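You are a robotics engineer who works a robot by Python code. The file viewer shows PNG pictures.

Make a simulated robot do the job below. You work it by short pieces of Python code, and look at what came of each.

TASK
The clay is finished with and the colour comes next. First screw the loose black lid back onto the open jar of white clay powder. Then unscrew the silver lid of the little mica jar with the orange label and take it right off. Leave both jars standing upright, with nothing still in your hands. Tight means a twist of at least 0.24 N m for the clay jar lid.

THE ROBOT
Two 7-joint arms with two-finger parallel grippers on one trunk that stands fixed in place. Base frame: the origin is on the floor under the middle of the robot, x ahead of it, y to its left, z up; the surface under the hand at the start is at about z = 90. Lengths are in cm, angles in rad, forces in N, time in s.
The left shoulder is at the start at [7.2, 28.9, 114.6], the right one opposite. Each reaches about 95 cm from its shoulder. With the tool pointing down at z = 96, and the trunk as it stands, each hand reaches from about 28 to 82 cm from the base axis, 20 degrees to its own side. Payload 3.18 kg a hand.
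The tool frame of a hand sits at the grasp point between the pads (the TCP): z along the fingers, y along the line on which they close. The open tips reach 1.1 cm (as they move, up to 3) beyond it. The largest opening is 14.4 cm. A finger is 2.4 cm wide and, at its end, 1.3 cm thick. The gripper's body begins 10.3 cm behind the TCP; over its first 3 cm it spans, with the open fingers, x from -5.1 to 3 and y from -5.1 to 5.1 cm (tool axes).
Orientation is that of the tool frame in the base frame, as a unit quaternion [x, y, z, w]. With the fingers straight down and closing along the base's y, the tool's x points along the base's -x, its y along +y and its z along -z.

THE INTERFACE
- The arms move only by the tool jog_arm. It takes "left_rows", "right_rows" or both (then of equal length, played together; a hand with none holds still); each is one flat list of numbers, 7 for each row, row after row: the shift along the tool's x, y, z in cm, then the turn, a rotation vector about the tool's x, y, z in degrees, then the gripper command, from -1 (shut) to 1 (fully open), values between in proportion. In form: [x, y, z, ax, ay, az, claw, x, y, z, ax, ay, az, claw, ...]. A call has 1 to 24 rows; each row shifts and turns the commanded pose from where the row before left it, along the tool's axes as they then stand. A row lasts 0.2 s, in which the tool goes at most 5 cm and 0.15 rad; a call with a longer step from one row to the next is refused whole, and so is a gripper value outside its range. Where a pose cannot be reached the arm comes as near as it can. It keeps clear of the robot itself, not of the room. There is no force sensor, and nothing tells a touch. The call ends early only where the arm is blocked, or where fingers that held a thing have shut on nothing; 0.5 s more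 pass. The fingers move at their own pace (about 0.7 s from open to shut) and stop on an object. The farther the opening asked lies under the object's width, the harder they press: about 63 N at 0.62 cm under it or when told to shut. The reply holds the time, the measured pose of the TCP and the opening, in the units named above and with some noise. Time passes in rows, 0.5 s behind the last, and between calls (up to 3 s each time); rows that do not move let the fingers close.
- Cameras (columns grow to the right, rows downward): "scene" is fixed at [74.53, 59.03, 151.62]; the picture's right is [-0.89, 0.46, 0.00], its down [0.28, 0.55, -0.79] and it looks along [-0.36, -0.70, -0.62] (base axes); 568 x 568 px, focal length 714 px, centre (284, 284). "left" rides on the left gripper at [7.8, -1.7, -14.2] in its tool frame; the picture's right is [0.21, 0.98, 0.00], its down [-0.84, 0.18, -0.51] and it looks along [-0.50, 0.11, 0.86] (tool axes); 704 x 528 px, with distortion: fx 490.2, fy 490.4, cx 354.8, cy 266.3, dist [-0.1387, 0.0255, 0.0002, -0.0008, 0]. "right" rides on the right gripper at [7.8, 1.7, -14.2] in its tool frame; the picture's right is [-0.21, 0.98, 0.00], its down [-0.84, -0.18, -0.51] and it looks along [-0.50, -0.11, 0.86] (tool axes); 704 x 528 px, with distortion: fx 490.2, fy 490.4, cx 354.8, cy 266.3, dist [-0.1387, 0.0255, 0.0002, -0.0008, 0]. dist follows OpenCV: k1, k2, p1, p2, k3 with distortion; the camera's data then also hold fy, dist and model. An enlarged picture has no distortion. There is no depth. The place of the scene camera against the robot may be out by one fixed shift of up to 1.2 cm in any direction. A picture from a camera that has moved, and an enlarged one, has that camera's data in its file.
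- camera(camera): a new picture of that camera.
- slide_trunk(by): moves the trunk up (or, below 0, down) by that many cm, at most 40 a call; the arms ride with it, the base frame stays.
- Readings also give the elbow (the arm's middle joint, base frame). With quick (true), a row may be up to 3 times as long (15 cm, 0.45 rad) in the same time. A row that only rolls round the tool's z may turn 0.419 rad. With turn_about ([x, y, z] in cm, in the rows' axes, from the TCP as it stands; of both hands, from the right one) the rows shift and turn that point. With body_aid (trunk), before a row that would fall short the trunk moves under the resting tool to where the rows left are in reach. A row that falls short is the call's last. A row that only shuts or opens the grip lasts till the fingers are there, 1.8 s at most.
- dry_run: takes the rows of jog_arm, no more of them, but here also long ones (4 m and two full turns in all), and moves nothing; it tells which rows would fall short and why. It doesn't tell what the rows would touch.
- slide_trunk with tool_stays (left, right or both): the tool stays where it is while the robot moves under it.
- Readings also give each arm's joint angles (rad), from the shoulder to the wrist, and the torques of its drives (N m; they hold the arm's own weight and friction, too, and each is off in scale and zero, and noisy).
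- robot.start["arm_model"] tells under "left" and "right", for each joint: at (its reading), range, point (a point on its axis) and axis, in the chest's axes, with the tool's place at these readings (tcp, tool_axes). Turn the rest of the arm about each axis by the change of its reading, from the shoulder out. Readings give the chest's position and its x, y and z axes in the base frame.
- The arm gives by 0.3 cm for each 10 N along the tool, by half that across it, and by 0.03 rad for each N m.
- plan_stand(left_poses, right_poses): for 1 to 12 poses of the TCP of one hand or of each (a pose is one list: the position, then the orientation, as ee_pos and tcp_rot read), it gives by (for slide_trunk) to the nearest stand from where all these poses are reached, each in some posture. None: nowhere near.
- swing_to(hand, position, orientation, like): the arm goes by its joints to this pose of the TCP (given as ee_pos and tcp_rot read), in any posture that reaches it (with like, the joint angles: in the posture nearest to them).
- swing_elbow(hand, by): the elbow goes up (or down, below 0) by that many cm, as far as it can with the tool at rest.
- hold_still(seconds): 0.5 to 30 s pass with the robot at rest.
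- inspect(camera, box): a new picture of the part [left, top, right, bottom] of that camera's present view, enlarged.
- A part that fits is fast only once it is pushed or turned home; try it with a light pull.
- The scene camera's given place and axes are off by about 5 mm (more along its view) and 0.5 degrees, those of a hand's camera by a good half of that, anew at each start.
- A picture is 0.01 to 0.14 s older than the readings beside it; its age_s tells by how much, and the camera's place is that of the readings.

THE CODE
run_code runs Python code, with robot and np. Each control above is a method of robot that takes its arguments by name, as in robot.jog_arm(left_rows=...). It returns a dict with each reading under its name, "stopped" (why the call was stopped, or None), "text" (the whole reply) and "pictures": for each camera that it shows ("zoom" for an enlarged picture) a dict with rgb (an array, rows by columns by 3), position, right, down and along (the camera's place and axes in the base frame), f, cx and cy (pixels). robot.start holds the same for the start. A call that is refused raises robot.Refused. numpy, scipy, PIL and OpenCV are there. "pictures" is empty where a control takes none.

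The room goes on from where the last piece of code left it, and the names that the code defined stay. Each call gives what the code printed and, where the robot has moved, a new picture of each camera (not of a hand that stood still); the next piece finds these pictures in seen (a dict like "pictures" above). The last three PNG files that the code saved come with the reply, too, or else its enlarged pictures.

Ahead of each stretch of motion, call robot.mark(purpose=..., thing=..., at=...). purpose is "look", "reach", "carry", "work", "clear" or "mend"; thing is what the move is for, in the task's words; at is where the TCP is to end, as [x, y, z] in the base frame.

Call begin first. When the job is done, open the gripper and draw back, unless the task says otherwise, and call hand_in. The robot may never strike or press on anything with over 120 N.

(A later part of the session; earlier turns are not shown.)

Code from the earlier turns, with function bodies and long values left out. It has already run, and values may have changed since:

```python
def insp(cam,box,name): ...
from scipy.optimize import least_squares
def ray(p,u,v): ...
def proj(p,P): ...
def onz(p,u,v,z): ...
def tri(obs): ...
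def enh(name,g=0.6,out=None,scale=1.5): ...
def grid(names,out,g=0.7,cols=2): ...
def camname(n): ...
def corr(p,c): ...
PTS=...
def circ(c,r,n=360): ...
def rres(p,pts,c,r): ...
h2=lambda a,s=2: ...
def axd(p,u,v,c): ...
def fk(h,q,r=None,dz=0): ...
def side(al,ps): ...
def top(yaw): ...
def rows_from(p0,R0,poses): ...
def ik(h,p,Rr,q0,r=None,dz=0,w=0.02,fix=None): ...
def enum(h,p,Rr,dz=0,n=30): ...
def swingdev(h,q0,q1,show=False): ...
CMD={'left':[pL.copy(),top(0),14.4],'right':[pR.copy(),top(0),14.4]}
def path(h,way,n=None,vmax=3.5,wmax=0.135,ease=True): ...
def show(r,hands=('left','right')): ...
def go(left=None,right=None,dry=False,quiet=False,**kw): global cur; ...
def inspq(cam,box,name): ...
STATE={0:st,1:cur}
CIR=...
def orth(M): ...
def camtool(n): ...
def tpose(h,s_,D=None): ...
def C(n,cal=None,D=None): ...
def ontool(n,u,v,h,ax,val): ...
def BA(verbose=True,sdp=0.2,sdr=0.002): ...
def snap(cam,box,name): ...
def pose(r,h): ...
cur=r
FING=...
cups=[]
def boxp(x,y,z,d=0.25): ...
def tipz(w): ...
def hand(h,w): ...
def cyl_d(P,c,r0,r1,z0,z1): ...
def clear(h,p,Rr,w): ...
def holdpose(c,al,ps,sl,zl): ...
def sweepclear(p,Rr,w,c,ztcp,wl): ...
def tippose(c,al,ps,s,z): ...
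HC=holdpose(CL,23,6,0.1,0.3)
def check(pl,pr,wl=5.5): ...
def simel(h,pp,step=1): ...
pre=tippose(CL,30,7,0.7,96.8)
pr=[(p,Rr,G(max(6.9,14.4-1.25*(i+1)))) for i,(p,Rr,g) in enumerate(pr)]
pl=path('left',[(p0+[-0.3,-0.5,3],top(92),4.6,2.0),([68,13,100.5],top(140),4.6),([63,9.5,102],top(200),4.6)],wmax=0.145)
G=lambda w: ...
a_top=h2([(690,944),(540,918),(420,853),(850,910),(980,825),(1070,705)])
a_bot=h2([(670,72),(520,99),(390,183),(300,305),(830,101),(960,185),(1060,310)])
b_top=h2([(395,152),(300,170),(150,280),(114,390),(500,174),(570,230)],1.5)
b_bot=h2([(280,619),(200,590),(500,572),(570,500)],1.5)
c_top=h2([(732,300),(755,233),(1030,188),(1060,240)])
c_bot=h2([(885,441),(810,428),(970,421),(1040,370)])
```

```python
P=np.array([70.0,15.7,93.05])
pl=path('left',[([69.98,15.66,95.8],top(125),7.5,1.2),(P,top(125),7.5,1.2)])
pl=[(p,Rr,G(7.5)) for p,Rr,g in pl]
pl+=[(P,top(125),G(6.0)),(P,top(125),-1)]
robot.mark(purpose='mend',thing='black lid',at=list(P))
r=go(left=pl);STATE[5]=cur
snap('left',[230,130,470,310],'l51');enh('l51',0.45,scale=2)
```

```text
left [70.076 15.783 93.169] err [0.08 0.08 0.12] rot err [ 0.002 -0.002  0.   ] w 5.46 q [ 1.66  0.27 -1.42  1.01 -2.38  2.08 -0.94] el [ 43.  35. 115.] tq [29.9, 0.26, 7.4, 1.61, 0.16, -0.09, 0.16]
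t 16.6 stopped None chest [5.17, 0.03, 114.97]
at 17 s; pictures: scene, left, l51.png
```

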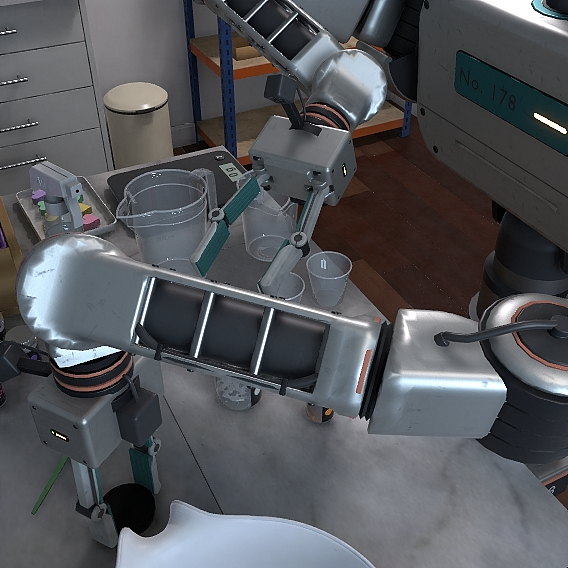

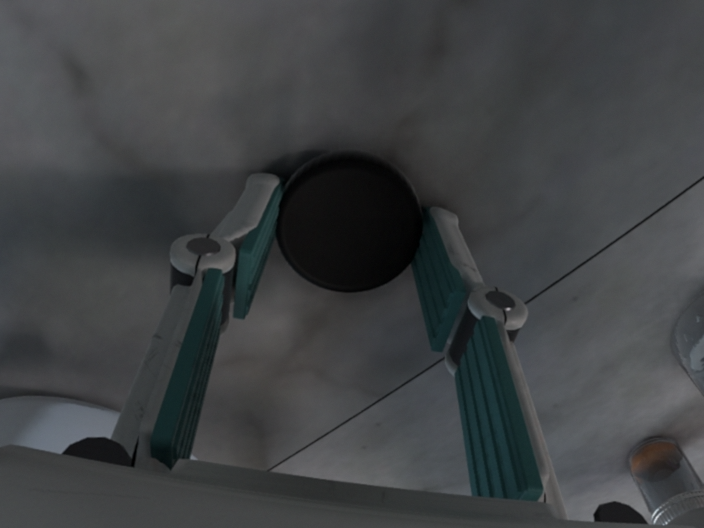

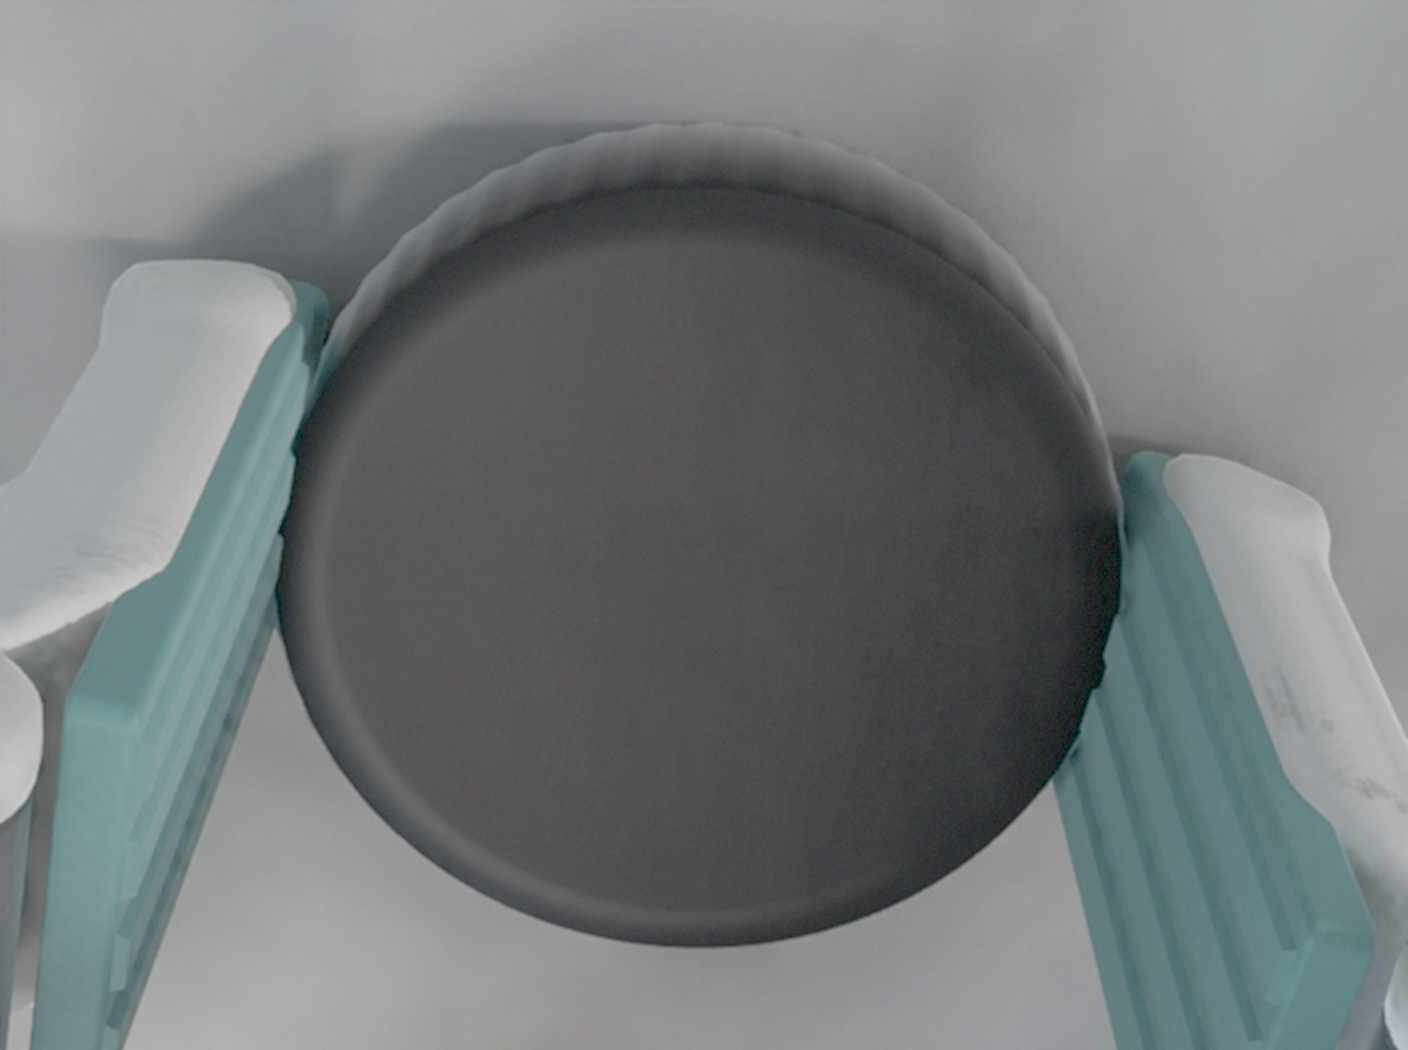

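```python
p0=CMD['left'][0]
pl=path('left',[(p0+[-0.1,-0.1,2.5],top(127),0,1.0),([67.5,12.5,99.5],top(165),0),([64,9.5,101],top(215),0)],wmax=0.14)
pr=path('right',[([52.3,6.0,104],side(28,14),6.9),(*pre,6.9,1.1)],wmax=0.06)
print(len(pl),len(pr));check(pl[-1:],pr[-1:])
if go(left=pl,right=pr,dry=True):
    robot.mark(purpose='reach',thing='jar of white clay powder',at=list(HC[0]))
    r=go(left=pl,right=pr)
    STATE[6]=cur
    snap('right',None,'r60');snap('right',[230,150,490,345],'r61');snap('scene',[170,200,430,460],'s61');enh('r61',0.6,scale=2);enh('s61',0.7,scale=2)
```

```text
16 14
0 [ 64.    9.5 101. ] [52.   6.2 98.3] 6.9 hands 6.2 {'clay': 0.67, 'mica': 3.51, 'table': 5.85, 'jug': 12.84, 'cup0': 2.51, 'cup1': 4.52, 'cup2': 6.7}
16 rows: every row is in reach
left [ 63.981   9.541 101.097] err [-0.02  0.04  0.1 ] rot err [-0.001  0.001  0.002] w 5.46 q [ 1.75  0.25 -1.36  1.21 -2.4   2.28  0.76] el [ 43.  35. 118.] tq [28.59, 0.02, 7.92, 0.59, 0.05, 0.08, 0.13]
right [52.131  6.174 98.316] err [0.09 0.02 0.02] rot err [ 0.002 -0.001  0.   ] w 6.89 q [ 2.09 -0.07 -1.97  2.11  1.4  -1.88 -0.32] el [ 41. -24. 128.] tq [19.76, 3.72, 8.23, -3.08, -0.92, -1.0, 0.01]
t 20.3 stopped None chest [5.17, 0.02, 114.97]
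at 20 s; pictures: scene, right, left, r61.png, s61.png
```

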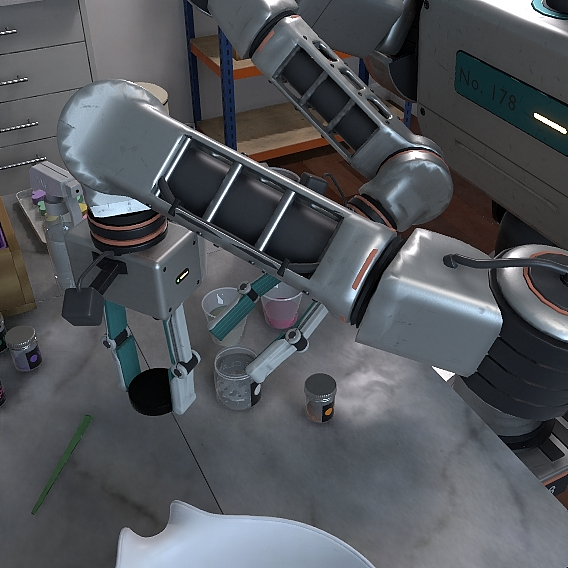

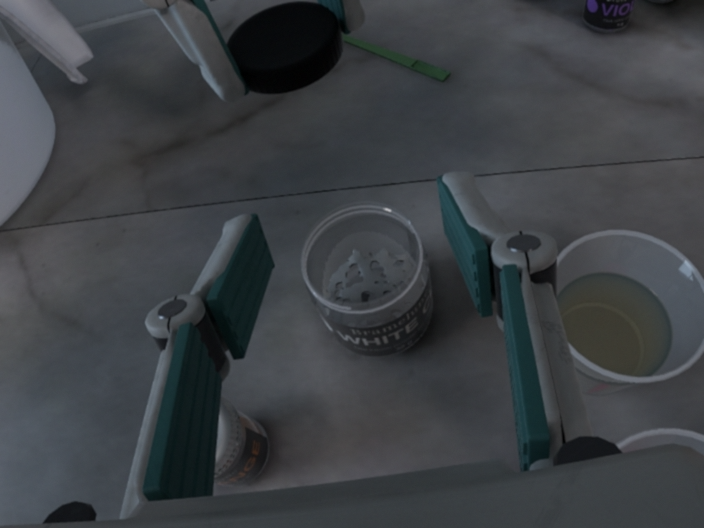

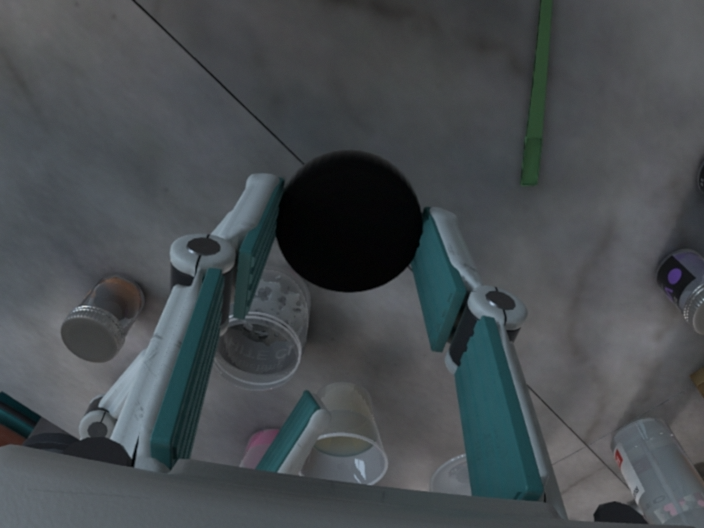

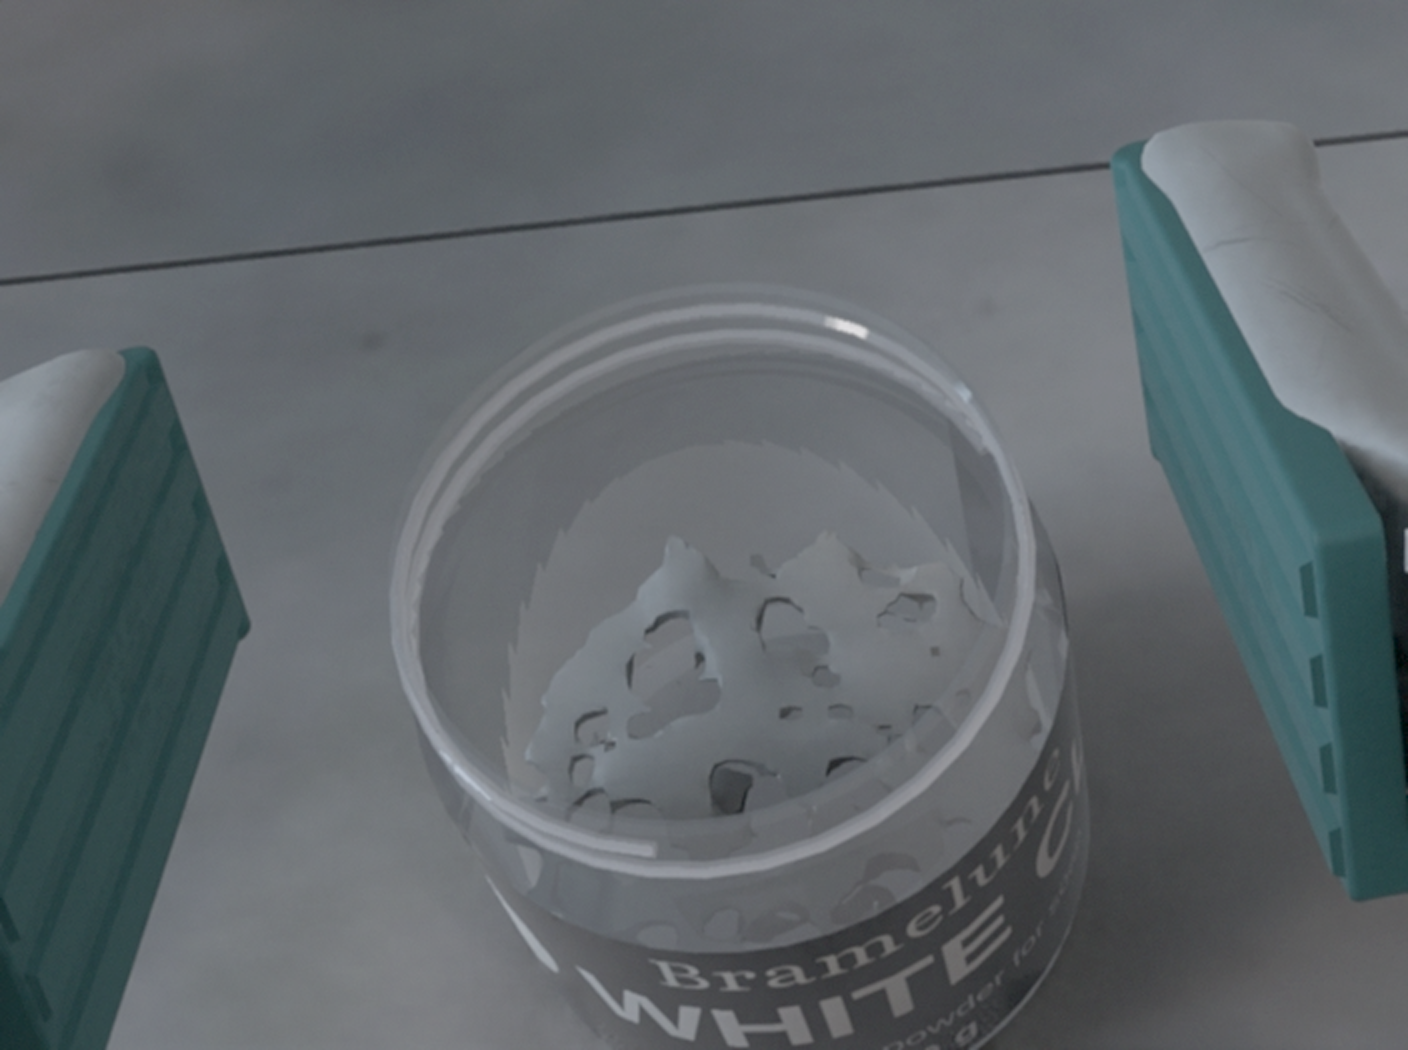

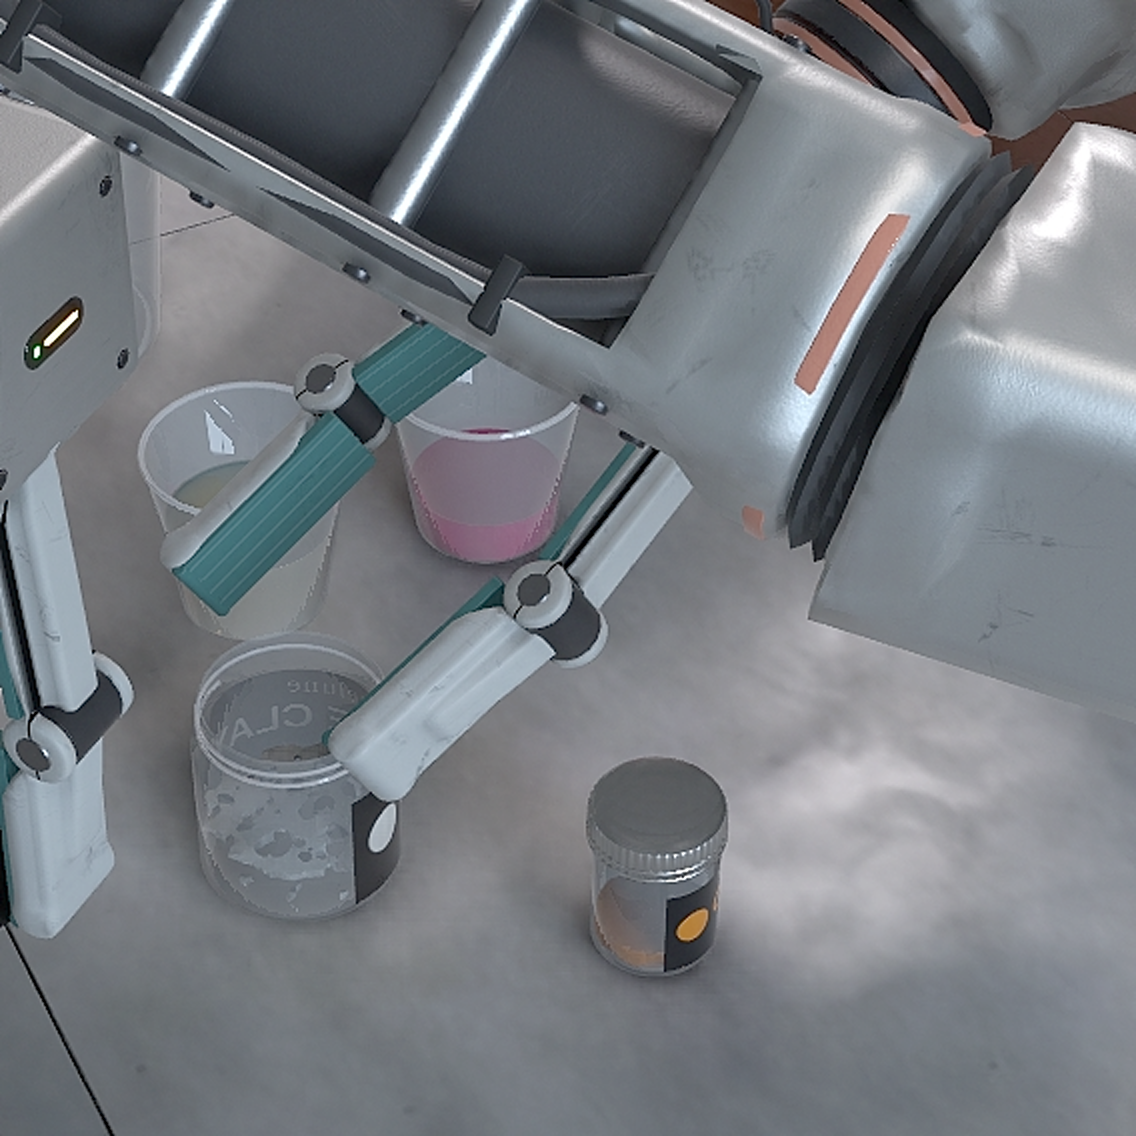

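```python
CIR['clayrim'][1].append(('r61',h2([(740,283),(620,300),(500,367),(430,450),(860,302),(950,365),(700,819),(820,787),(900,740)])))
FING+=[('r61',155/2,347/2,'right',1,-1,6),('r61',253/2,631/2,'right',-1,-1,6),('r61',1110/2,150/2,'right',1,1,6),('r61',1152/2,459/2,'right',-1,1,6),('s61',177/2,577/2,'right',1,1,6),('s61',223/2,617/2,'right',-1,1,6)]
PTS['gc1']+= [('r60',444,80)];PTS['gc2']+=[('r60',451,72)]
CIR['cup0']=(list(cups[0]),[('rc',np.array([(376,897),(306,962),(376,1027),(445,960)])-[0,525]),('scup',h2([(215,514),(45,625),(384,618)])),('r60',[(620,229),(572,242),(675,248),(630,382),(685,370)])])
W=BA(sdp=0.08)
print('cup1 edge',rres(C('r60'),[(665,428),(622,441),(700,434)],cups[1][:3],3.0))
print('knuckle outer',ontool('r60',145,322,'right',0,1.3),ontool('r60',557,250,'right',0,1.3))
```

```text
gtip [78.389 11.567 90.122] 0.036
gc1 [69.803  1.87  90.076] 0.017
gc2 [70.471  1.35  90.112] 0.011
seam [ 61.685 -21.379  89.892] 0.009
flam [ 63.766 -21.53   91.357] 0.009
disp1 [ 36.172 -35.807  91.781] 0.015
disp2 [ 36.122 -41.786  91.766] 0.006
wdot [52.504  8.492 92.293] 0.007
wcorn [53.532  8.974 94.078] 0.003
wcorn2 [53.57   8.972 90.426] 0.024
mtop [47.002 13.066 94.707] 0.041
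odot [46.8   14.588 91.759] 0.015
lidtop [71.425 17.664 91.087  2.716] 0.051
clayrim [53.959  6.385 95.796  2.377] 0.09
lidbot [71.428 17.666 90.007  2.781] 0.023
lidtop2 [71.329 17.658 91.142  2.683] 0.04
lidbot2 [71.33  17.667 90.013  2.78 ] 0.016
cup0 [51.037 -3.41  95.572  2.993] 0.057
b1 [ -4.951  -1.49  -11.418] 0.013
b2 [ -5.053   1.531 -11.411] 0.021
fing [0.01 0.01 0.01 0.01 0.01 0.01 0.01 0.01 0.03 0.02 0.03 0.02 0.01 0.
 0.01 0.   0.03 0.02 0.   0.01 0.03 0.04 0.01 0.04 0.04 0.06 0.05 0.02
 0.01 0.01 0.02 0.03 0.04]
[(('left', 0), 1.07, 0.02), (('left', 1), 2.72, 0.01), (('left', 2), 2.97, -0.05), (('right', 0), 1.08, 0.03), (('right', 3), 1.14, 0.01), (('right', 6), 2.87, 0.01)]
{'scene': array([-0.032,  0.773, -0.061,  0.001, -0.006, -0.001]), 'left': array([ 0.25 , -0.145, -0.098, -0.003,  0.   , -0.   ]), 'right': array([ 0.06 , -0.126, -0.104, -0.001,  0.001,  0.005])} sd circ [0.05  0.047 0.065 0.015 0.04  0.043 0.053 0.013 0.054 0.051 0.098 0.036
 0.05  0.051 0.084 0.035 0.055 0.054 0.088 0.037 0.05  0.056 0.074 0.022] cost 41.842864921156625
('left', 0) fit delta [ 0.018  0.009 -0.005 -0.    -0.001 -0.   ] camera-derived delta [0.059 0.152 0.037]
('left', 1) fit delta [ 0.008 -0.023  0.038  0.     0.     0.001] camera-derived delta [ 0.039 -0.154  0.004]
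('left', 2) fit delta [ 0.035 -0.011  0.037  0.     0.     0.001] camera-derived delta [0.07  0.158 0.045]
('right', 0) fit delta [ 0.034  0.091 -0.054  0.     0.    -0.001] camera-derived delta [ 0.134 -0.015  0.008]
('right', 3) fit delta [-0.017 -0.043  0.043  0.     0.    -0.   ] camera-derived delta [ 0.093 -0.05  -0.126]
('right', 6) fit delta [-0.081 -0.028 -0.053  0.001  0.001  0.001] camera-derived delta [-0.069 -0.118 -0.127]
cup1 edge [np.float64(0.0779882722613392), np.float64(0.050523126615698466), np.float64(0.06341439403309623)]
knuckle outer [ 1.3  -5.6  -3.55] [ 1.3   5.54 -3.75]
at 20 s; pictures: none, as the robot has not moved
```

```python
TZ=90.0;CL=W['clayrim'][:2].copy();MI=W['mtop'][:2].copy();cups[0]=W['cup0']
HC=holdpose(CL,23,6,0.1,0.3)
pr=path('right',[(*tippose(CL,28,6.5,0.65,93.8),6.9),(*HC,6.9)],vmax=0.7)
pr=[(p,Rr,G(6.9 if i<2 else 6.0)) for i,(p,Rr,g) in enumerate(pr)]
pr+=[(*HC,G(6.0))]+[(*HC,-1)]*3
pl=path('left',[([58,7.3,102],top(275),0),([*CL,101.0],top(320),0)],wmax=0.145)
check(pl,pr);go(left=pl,right=pr,dry=True)
```

```text
0 [ 63.7   9.4 101.1] [52.   6.2 98.1] 6.9 hands 5.8 {'clay': 0.67, 'mica': 3.32, 'table': 5.62, 'jug': 12.8, 'cup0': 2.4, 'cup1': 4.37, 'cup2': 6.56}
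1 [ 63.2   9.1 101.3] [52.   6.2 97.7] 6.9 hands 5.0 {'clay': 0.67, 'mica': 2.86, 'table': 5.18, 'jug': 12.73, 'cup0': 2.11, 'cup1': 4.02, 'cup2': 6.23}
2 [ 62.3   8.8 101.5] [52.   6.2 97. ] 6.0 hands 4.1 {'clay': 0.22, 'mica': 2.28, 'table': 4.53, 'jug': 12.65, 'cup0': 1.77, 'cup1': 3.78, 'cup2': 5.79}
3 [ 61.5   8.5 101.7] [52.   6.2 96.4] 6.0 hands 3.7 {'clay': 0.22, 'mica': 1.68, 'table': 3.91, 'jug': 12.63, 'cup0': 1.39, 'cup1': 3.44, 'cup2': 5.38}
4 [ 60.7   8.2 101.8] [52.   6.2 95.8] 6.0 hands 3.9 {'clay': 0.22, 'mica': 1.13, 'table': 3.29, 'jug': 12.66, 'cup0': 1.25, 'cup1': 2.86, 'cup2': 4.87}
5 [ 59.9   7.9 101.9] [52.   6.2 95.1] 6.0 hands 4.2 {'clay': 0.23, 'mica': 0.7, 'table': 2.67, 'jug': 12.72, 'cup0': 1.22, 'cup1': 2.15, 'cup2': 4.23}
6 [ 59.1   7.6 102. ] [51.9  6.2 94.5] 6.0 hands 4.4 {'clay': 0.24, 'mica': 0.43, 'table': 2.08, 'jug': 12.8, 'cup0': 1.2, 'cup1': 1.36, 'cup2': 3.45}
7 [ 58.3   7.4 102. ] [51.9  6.2 93.8] 6.0 hands 4.7 {'clay': 0.24, 'mica': 0.4, 'table': 1.49, 'jug': 12.86, 'cup0': 1.21, 'cup1': 0.74, 'cup2': 2.67}
8 [ 57.6   7.2 102. ] [51.8  6.2 93.2] 6.0 hands 5.0 {'clay': 0.25, 'mica': 0.39, 'table': 0.9, 'jug': 12.93, 'cup0': 1.22, 'cup1': 0.65, 'cup2': 1.92}
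9 [ 56.8   7.  101.9] [51.8  6.2 92.8] 6.0 hands 5.0 {'clay': 0.26, 'mica': 0.4, 'table': 0.49, 'jug': 12.98, 'cup0': 1.25, 'cup1': 0.61, 'cup2': 1.42}
10 [ 56.1   6.8 101.8] [51.8  6.2 92.6] 6.0 hands 4.7 {'clay': 0.26, 'mica': 0.4, 'table': 0.31, 'jug': 12.99, 'cup0': 1.29, 'cup1': 0.61, 'cup2': 1.23}
11 [ 55.4   6.6 101.6] [51.8  6.2 92.6] 6.0 hands 4.2 {'clay': 0.26, 'mica': 0.4, 'table': 0.31, 'jug': 12.99, 'cup0': 1.29, 'cup1': 0.61, 'cup2': 1.23}
12 [ 54.7   6.5 101.3] [51.8  6.2 92.6] 0.0 hands 3.2 {'clay': -2.67, 'mica': 2.81, 'table': 0.42, 'jug': 12.99, 'cup0': 4.16, 'cup1': 0.61, 'cup2': 1.23}
13 [ 54.2   6.4 101.1] [51.8  6.2 92.6] 0.0 hands 2.9 {'clay': -2.67, 'mica': 2.81, 'table': 0.42, 'jug': 12.99, 'cup0': 4.16, 'cup1': 0.61, 'cup2': 1.23}
14 [ 54.    6.4 101. ] [51.8  6.2 92.6] 0.0 hands 2.8 {'clay': -2.67, 'mica': 2.81, 'table': 0.42, 'jug': 12.99, 'cup0': 4.16, 'cup1': 0.61, 'cup2': 1.23}
15 rows: every row is in reach
at 20 s; pictures: scene
```

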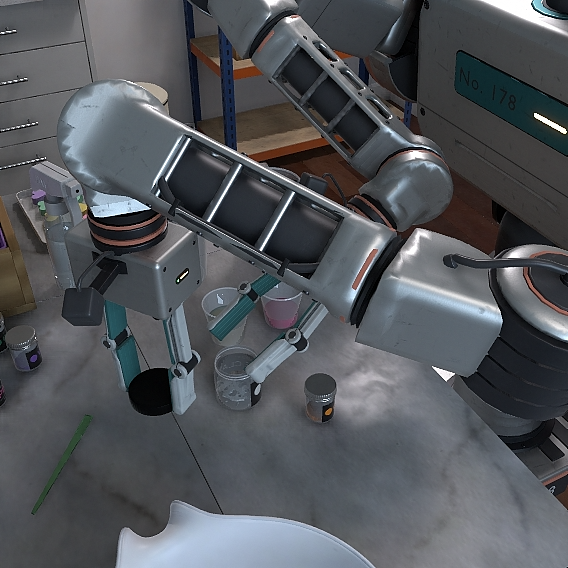

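```python
pr=[(p,Rr,G(6.9 if i<3 else 6.0)) for i,(p,Rr,g) in enumerate(pr[:12])]+[(*HC,G(5.1)),(*HC,G(5.1)),(*HC,-1)]
robot.mark(purpose='carry',thing='black lid',at=[*CL,98.6])
r=go(left=pl,right=pr);STATE[7]=cur
snap('right',[210,20,530,330],'r71');snap('scene',[170,280,350,460],'s71');snap('left',[220,130,500,340],'l71');enh('r71',0.55,scale=2);enh('s71',0.6,scale=2);enh('l71',0.5,scale=2)
```

```text
left [ 53.968   6.477 100.918] err [ 0.01  0.09 -0.08] rot err [-0.     0.005  0.001] w 5.46 q [ 1.67  0.29 -1.25  1.6  -2.48  2.42  2.84] el [ 43.  36. 116.] tq [24.89, -0.09, 8.86, 1.06, 0.17, 0.11, 0.16]
right [51.785  6.159 92.468] err [ 0.01  0.   -0.11] rot err [-0.004  0.005 -0.004] w 5.25 q [ 1.9  -0.15 -2.09  2.07  1.3  -2.13 -0.09] el [ 42. -21. 121.] tq [19.48, 2.51, 7.36, -1.25, -1.0, -0.97, -0.06]
t 23.8 stopped None chest [5.18, 0.03, 114.95]
at 24 s; pictures: scene, right, left, r71.png, s71.png, l71.png
```

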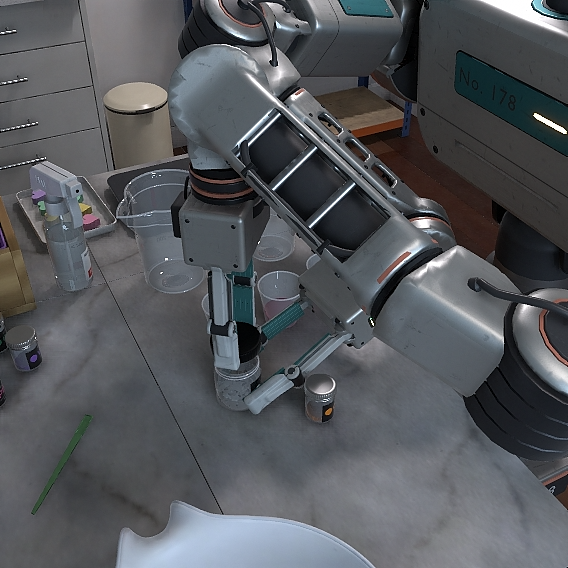

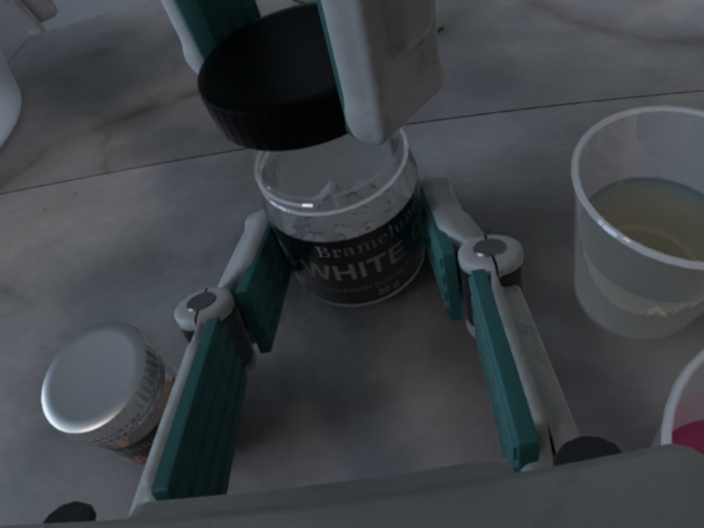

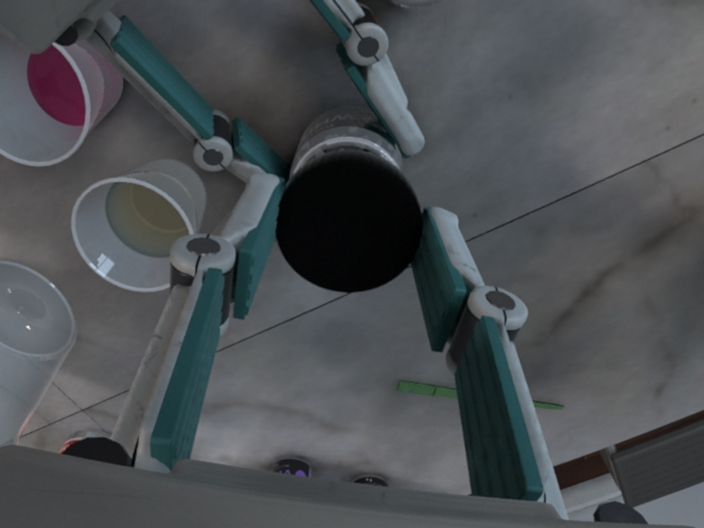

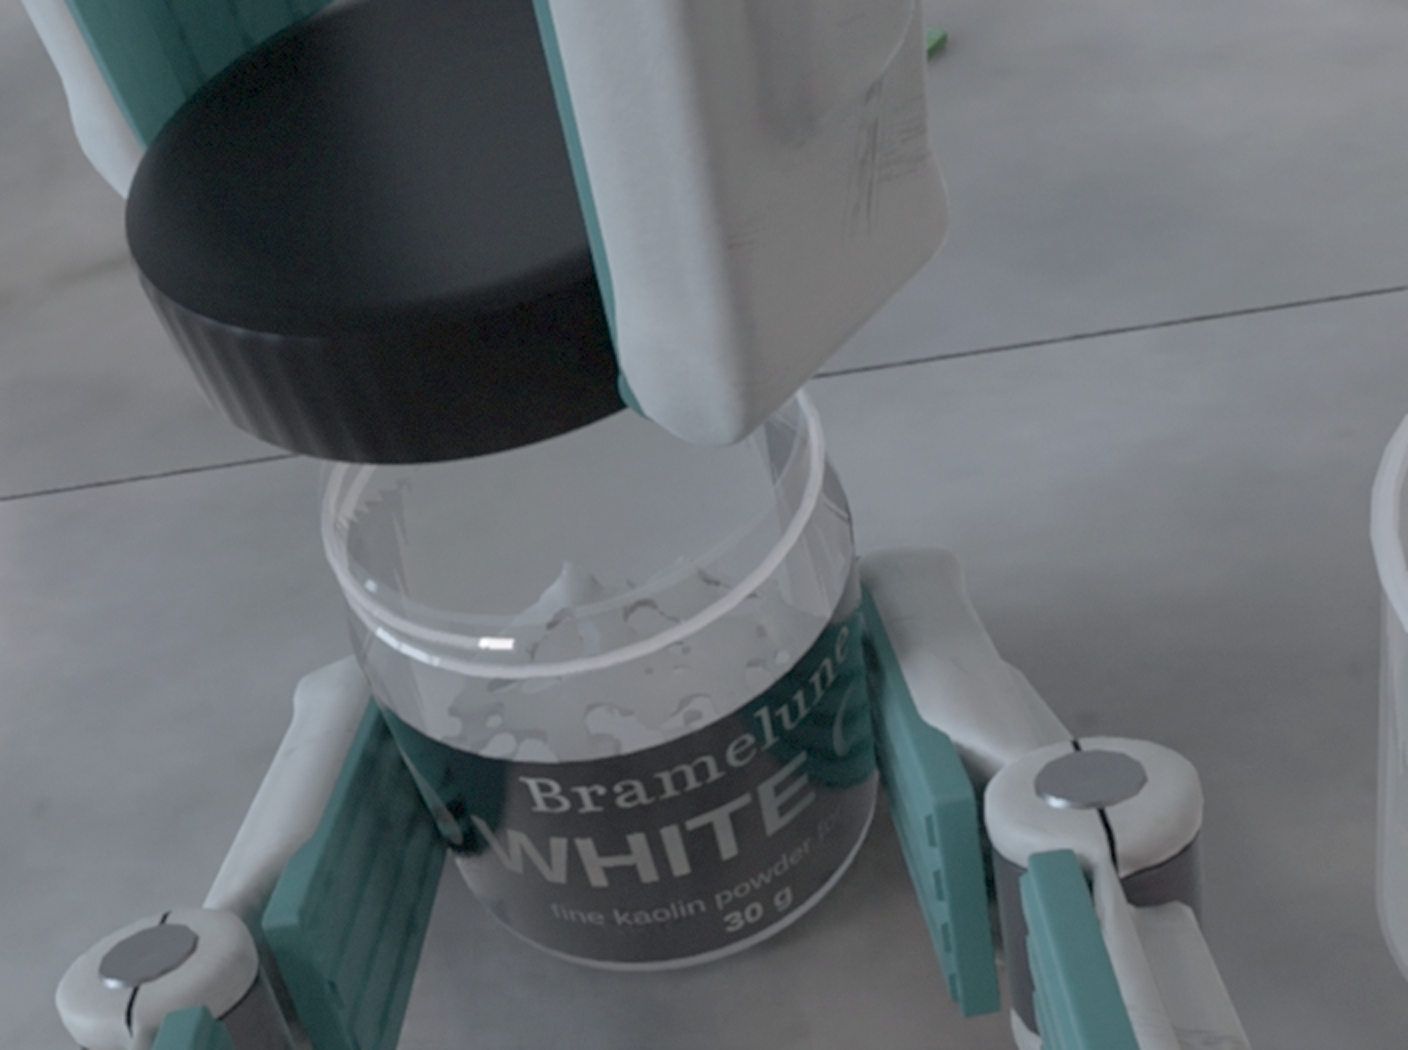

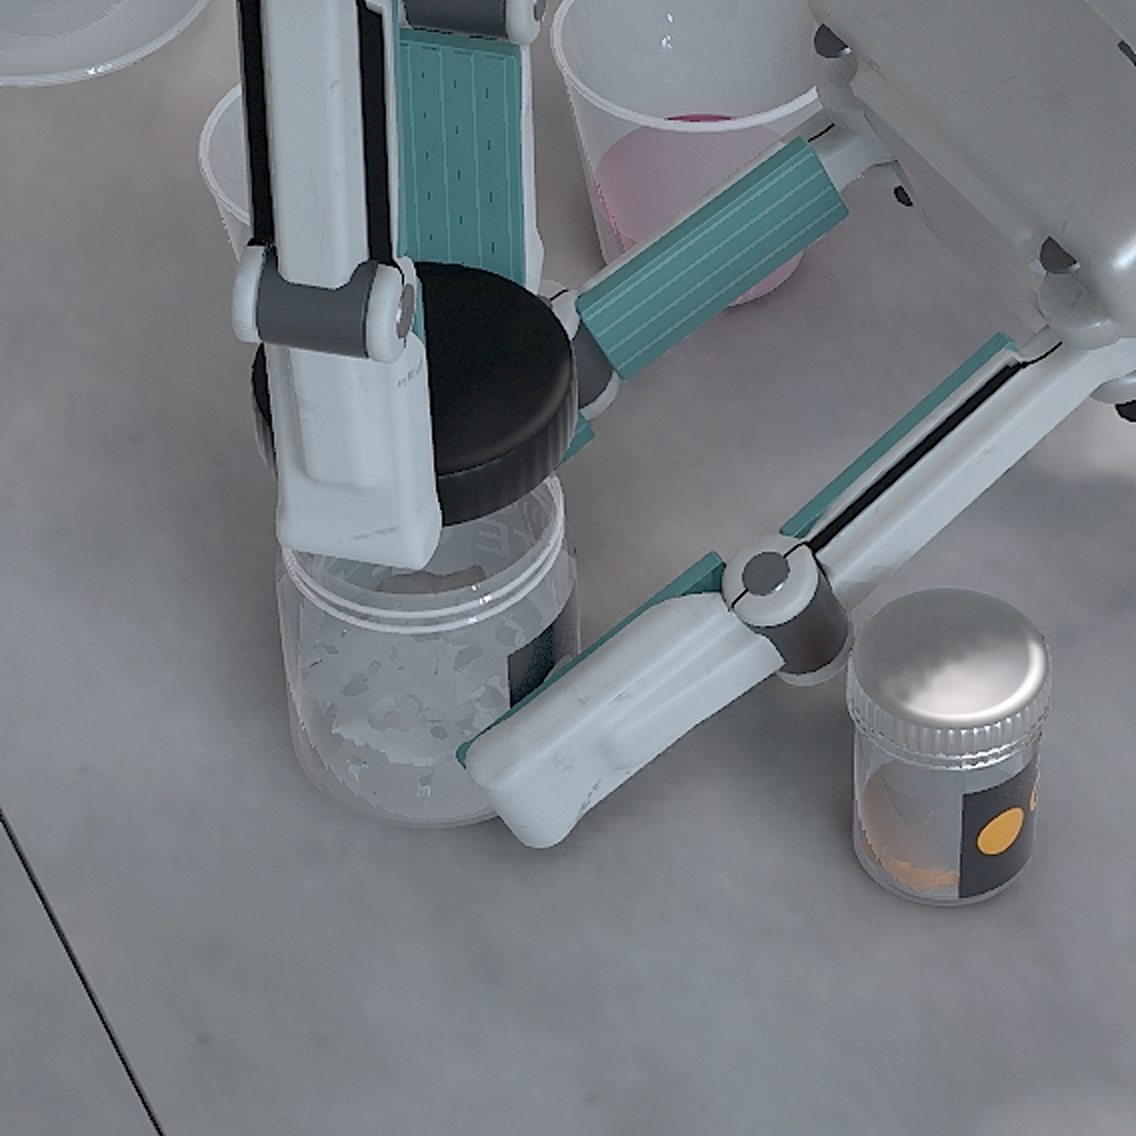

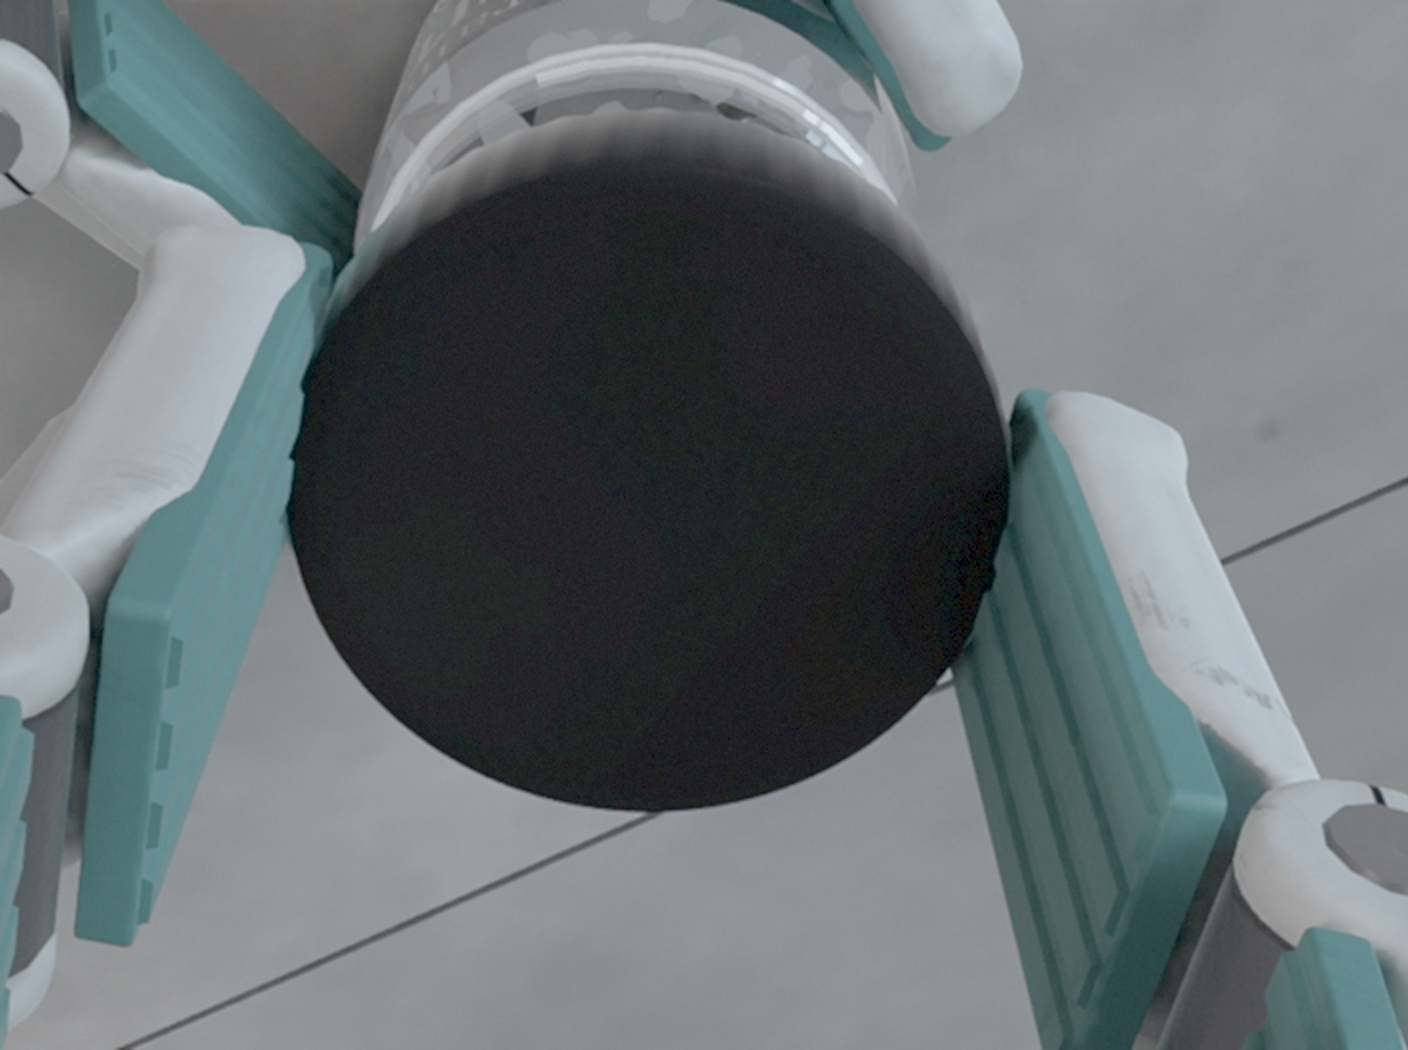

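```python
lb_r=h2([(400,464),(300,452),(240,428),(500,452),(600,419)]);lb_s=h2([(450,525),(500,510),(550,472)])
lt_r=h2([(126,220),(150,140),(220,65),(320,5)]);lt_s=h2([(440,263),(500,277),(550,315),(254,380)])
def f(x):
    return rres(C('r71'),lb_r,x,2.78)+rres(C('s71'),lb_s,x,2.78)+rres(C('r71'),lt_r,x+[0,0,1.08],2.716)+rres(C('s71'),lt_s,x+[0,0,1.08],2.716)
s=least_squares(f,[*CL,97.8]);print('lid bottom centre',s.x,np.round(s.fun,2));lc_=s.x
print('jar sil scene',axd(C('s71'),281/2,650/2,CL),axd(C('s71'),580/2,620/2,CL),'lid',axd(C('s71'),253/2,410/2,CL),axd(C('s71'),578/2,400/2,CL))
print('jar sil right',axd(C('r71'),385/2,718/2,CL),axd(C('r71'),858/2,570/2,CL),'thread',axd(C('r71'),324/2,545/2,CL),axd(C('r71'),825/2,445/2,CL),'lid',axd(C('r71'),150/2,300/2,CL))
print('jar sil left',axd(C('l71'),400/2,85/2,CL),axd(C('l71'),910/2,165/2,CL),'lid',axd(C('l71'),292/2,490/2,CL),axd(C('l71'),1008/2,440/2,CL))
s=least_squares(lambda x:rres(C('r71'),h2([(640,971),(560,959),(750,946),(830,880)]),np.r_[x[:2],x[2]],2.66)+rres(C('s71'),h2([(440,829),(380,820),(320,786)]),np.r_[x[:2],x[2]],2.66),[*CL,90.3]);print('jar bottom',s.x,np.round(s.fun,2))
s=least_squares(lambda x:rres(C('r71'),h2([(520,761),(440,744),(650,748),(750,703),(820,640)]),np.r_[x[:2],94.08],2.68)+[axd(C('s71'),281/2,650/2,x)+axd(C('s71'),580/2,620/2,x)],[*CL]);print('label top',s.x,np.round(s.fun,2))
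print('label corner scene',onz(C('s71'),508/2,654/2,94.078),W['wcorn'])
s=least_squares(lambda x:rres(C('l71'),h2([(650,811),(500,781),(380,703),(310,600),(800,779),(910,706)]),x[:3],2.716)+rres(C('l71'),h2([(650,108),(500,137),(390,217),(800,139),(910,222),(980,330)]),x[:3]-[0,0,1.08],2.781),[*CL,99])
t,Rr=tpose('left',7);print(s.x,np.round(s.fun,2),'lid top in tool',Rr.inv().apply(s.x-t));print(cur['text'])
```

```text
lid bottom centre [54.02   6.452 97.911] [-0.01 -0.03 -0.03  0.   -0.    0.02  0.04  0.   -0.03 -0.01  0.01 -0.01
  0.02  0.02 -0.02 -0.06]
jar sil scene -2.651224978012795 2.7175818493302586 lid -2.7566142960011675 2.803635576165032
jar sil right -2.618424452338881 2.7098238963762586 thread -2.392435233077242 2.5402156169135965 lid -2.7698130388486453
jar sil left 2.7256813298637264 -2.6360372059632295 lid 2.5190146371092093 -2.8269451183733976
jar bottom [53.922  6.443 90.343] [-0.01 -0.04  0.03 -0.01  0.05 -0.02 -0.04]
label top [53.969  6.386] [-0.08 -0.05 -0.05 -0.01  0.04  0.09]
label corner scene [53.508  8.926 94.078] [53.532  8.974 94.078]
[53.971  6.452 98.792] [ 0.01 -0.    0.01  0.01 -0.01 -0.01  0.01  0.01 -0.03  0.02 -0.02  0.01] lid top in tool [-0.026 -0.011  2.126]
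time: 23.8
left_ee_pos: [53.94, 6.33, 100.92]
left_tcp_rot: [0.341, 0.94, -0.001, -0.001]
left_grip_width: 5.46
left_joint angles: [1.67, 0.293, -1.255, 1.604, -2.48, 2.416, 2.836]
left_joint torques: [24.89, -0.09, 8.86, 1.06, 0.17, 0.11, 0.16]
left_elbow: [42.95, 36.47, 115.87]
right_ee_pos: [51.9, 6.22, 92.5]
right_tcp_rot: [0.834, 0.043, 0.549, -0.027]
right_grip_width: 5.25
right_joint angles: [1.902, -0.15, -2.091, 2.072, 1.302, -2.135, -0.089]
right_joint torques: [19.48, 2.51, 7.36, -1.25, -1.0, -0.97, -0.06]
right_elbow: [41.87, -20.71, 121.49]
left joints allow a turn about the tool's z of: [6.109, -0.349]
right joints allow a turn about the tool's z of: [4.538, -0.175]
trunk travel left (down, up): [-23.0, 14.0]
chest position: [5.18, 0.03, 114.95]
chest axes: [[0.9948, 0.0, -0.1023], [0.0, 1.0, 0.0], [0.1023, 0.0, 0.9948]]
at 24 s; pictures: none, as the robot has not moved
```

```python
CLc=CL+[-0.04,-0.03]
pl=path('left',[([*CLc,98.3],top(320),0)],vmax=0.6)
robot.mark(purpose='carry',thing='black lid',at=[*CLc,98.3])
r=go(left=pl);show(r,['right']);STATE[8]=cur
snap('right',[210,20,530,330],'r81');snap('scene',[190,320,300,430],'s81');enh('r81',0.55,scale=2);enh('s81',0.6,scale=2)
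```

```text
left [53.889  6.327 98.296] err [-0.03 -0.03 -0.  ] rot err [ 0.004  0.    -0.001] w 5.46 q [ 1.62  0.3  -1.26  1.63 -2.5   2.38  2.86] el [ 43.  37. 114.] tq [25.89, -0.46, 9.4, 1.26, 0.59, 0.28, 0.17]
t 25.7 stopped None chest [5.16, 0.03, 114.95]
right [51.708  6.227 92.553] err [-0.07  0.07 -0.02] rot err [-0.005  0.005 -0.003] w 5.25 q [ 1.9  -0.15 -2.09  2.07  1.31 -2.14 -0.09] el [ 42. -21. 121.] tq [19.12, 2.06, 7.14, -1.57, -0.84, -1.06, 0.09]
t 25.7 stopped None chest [5.16, 0.03, 114.95]
at 26 s; pictures: scene, left, r81.png, s81.png
```

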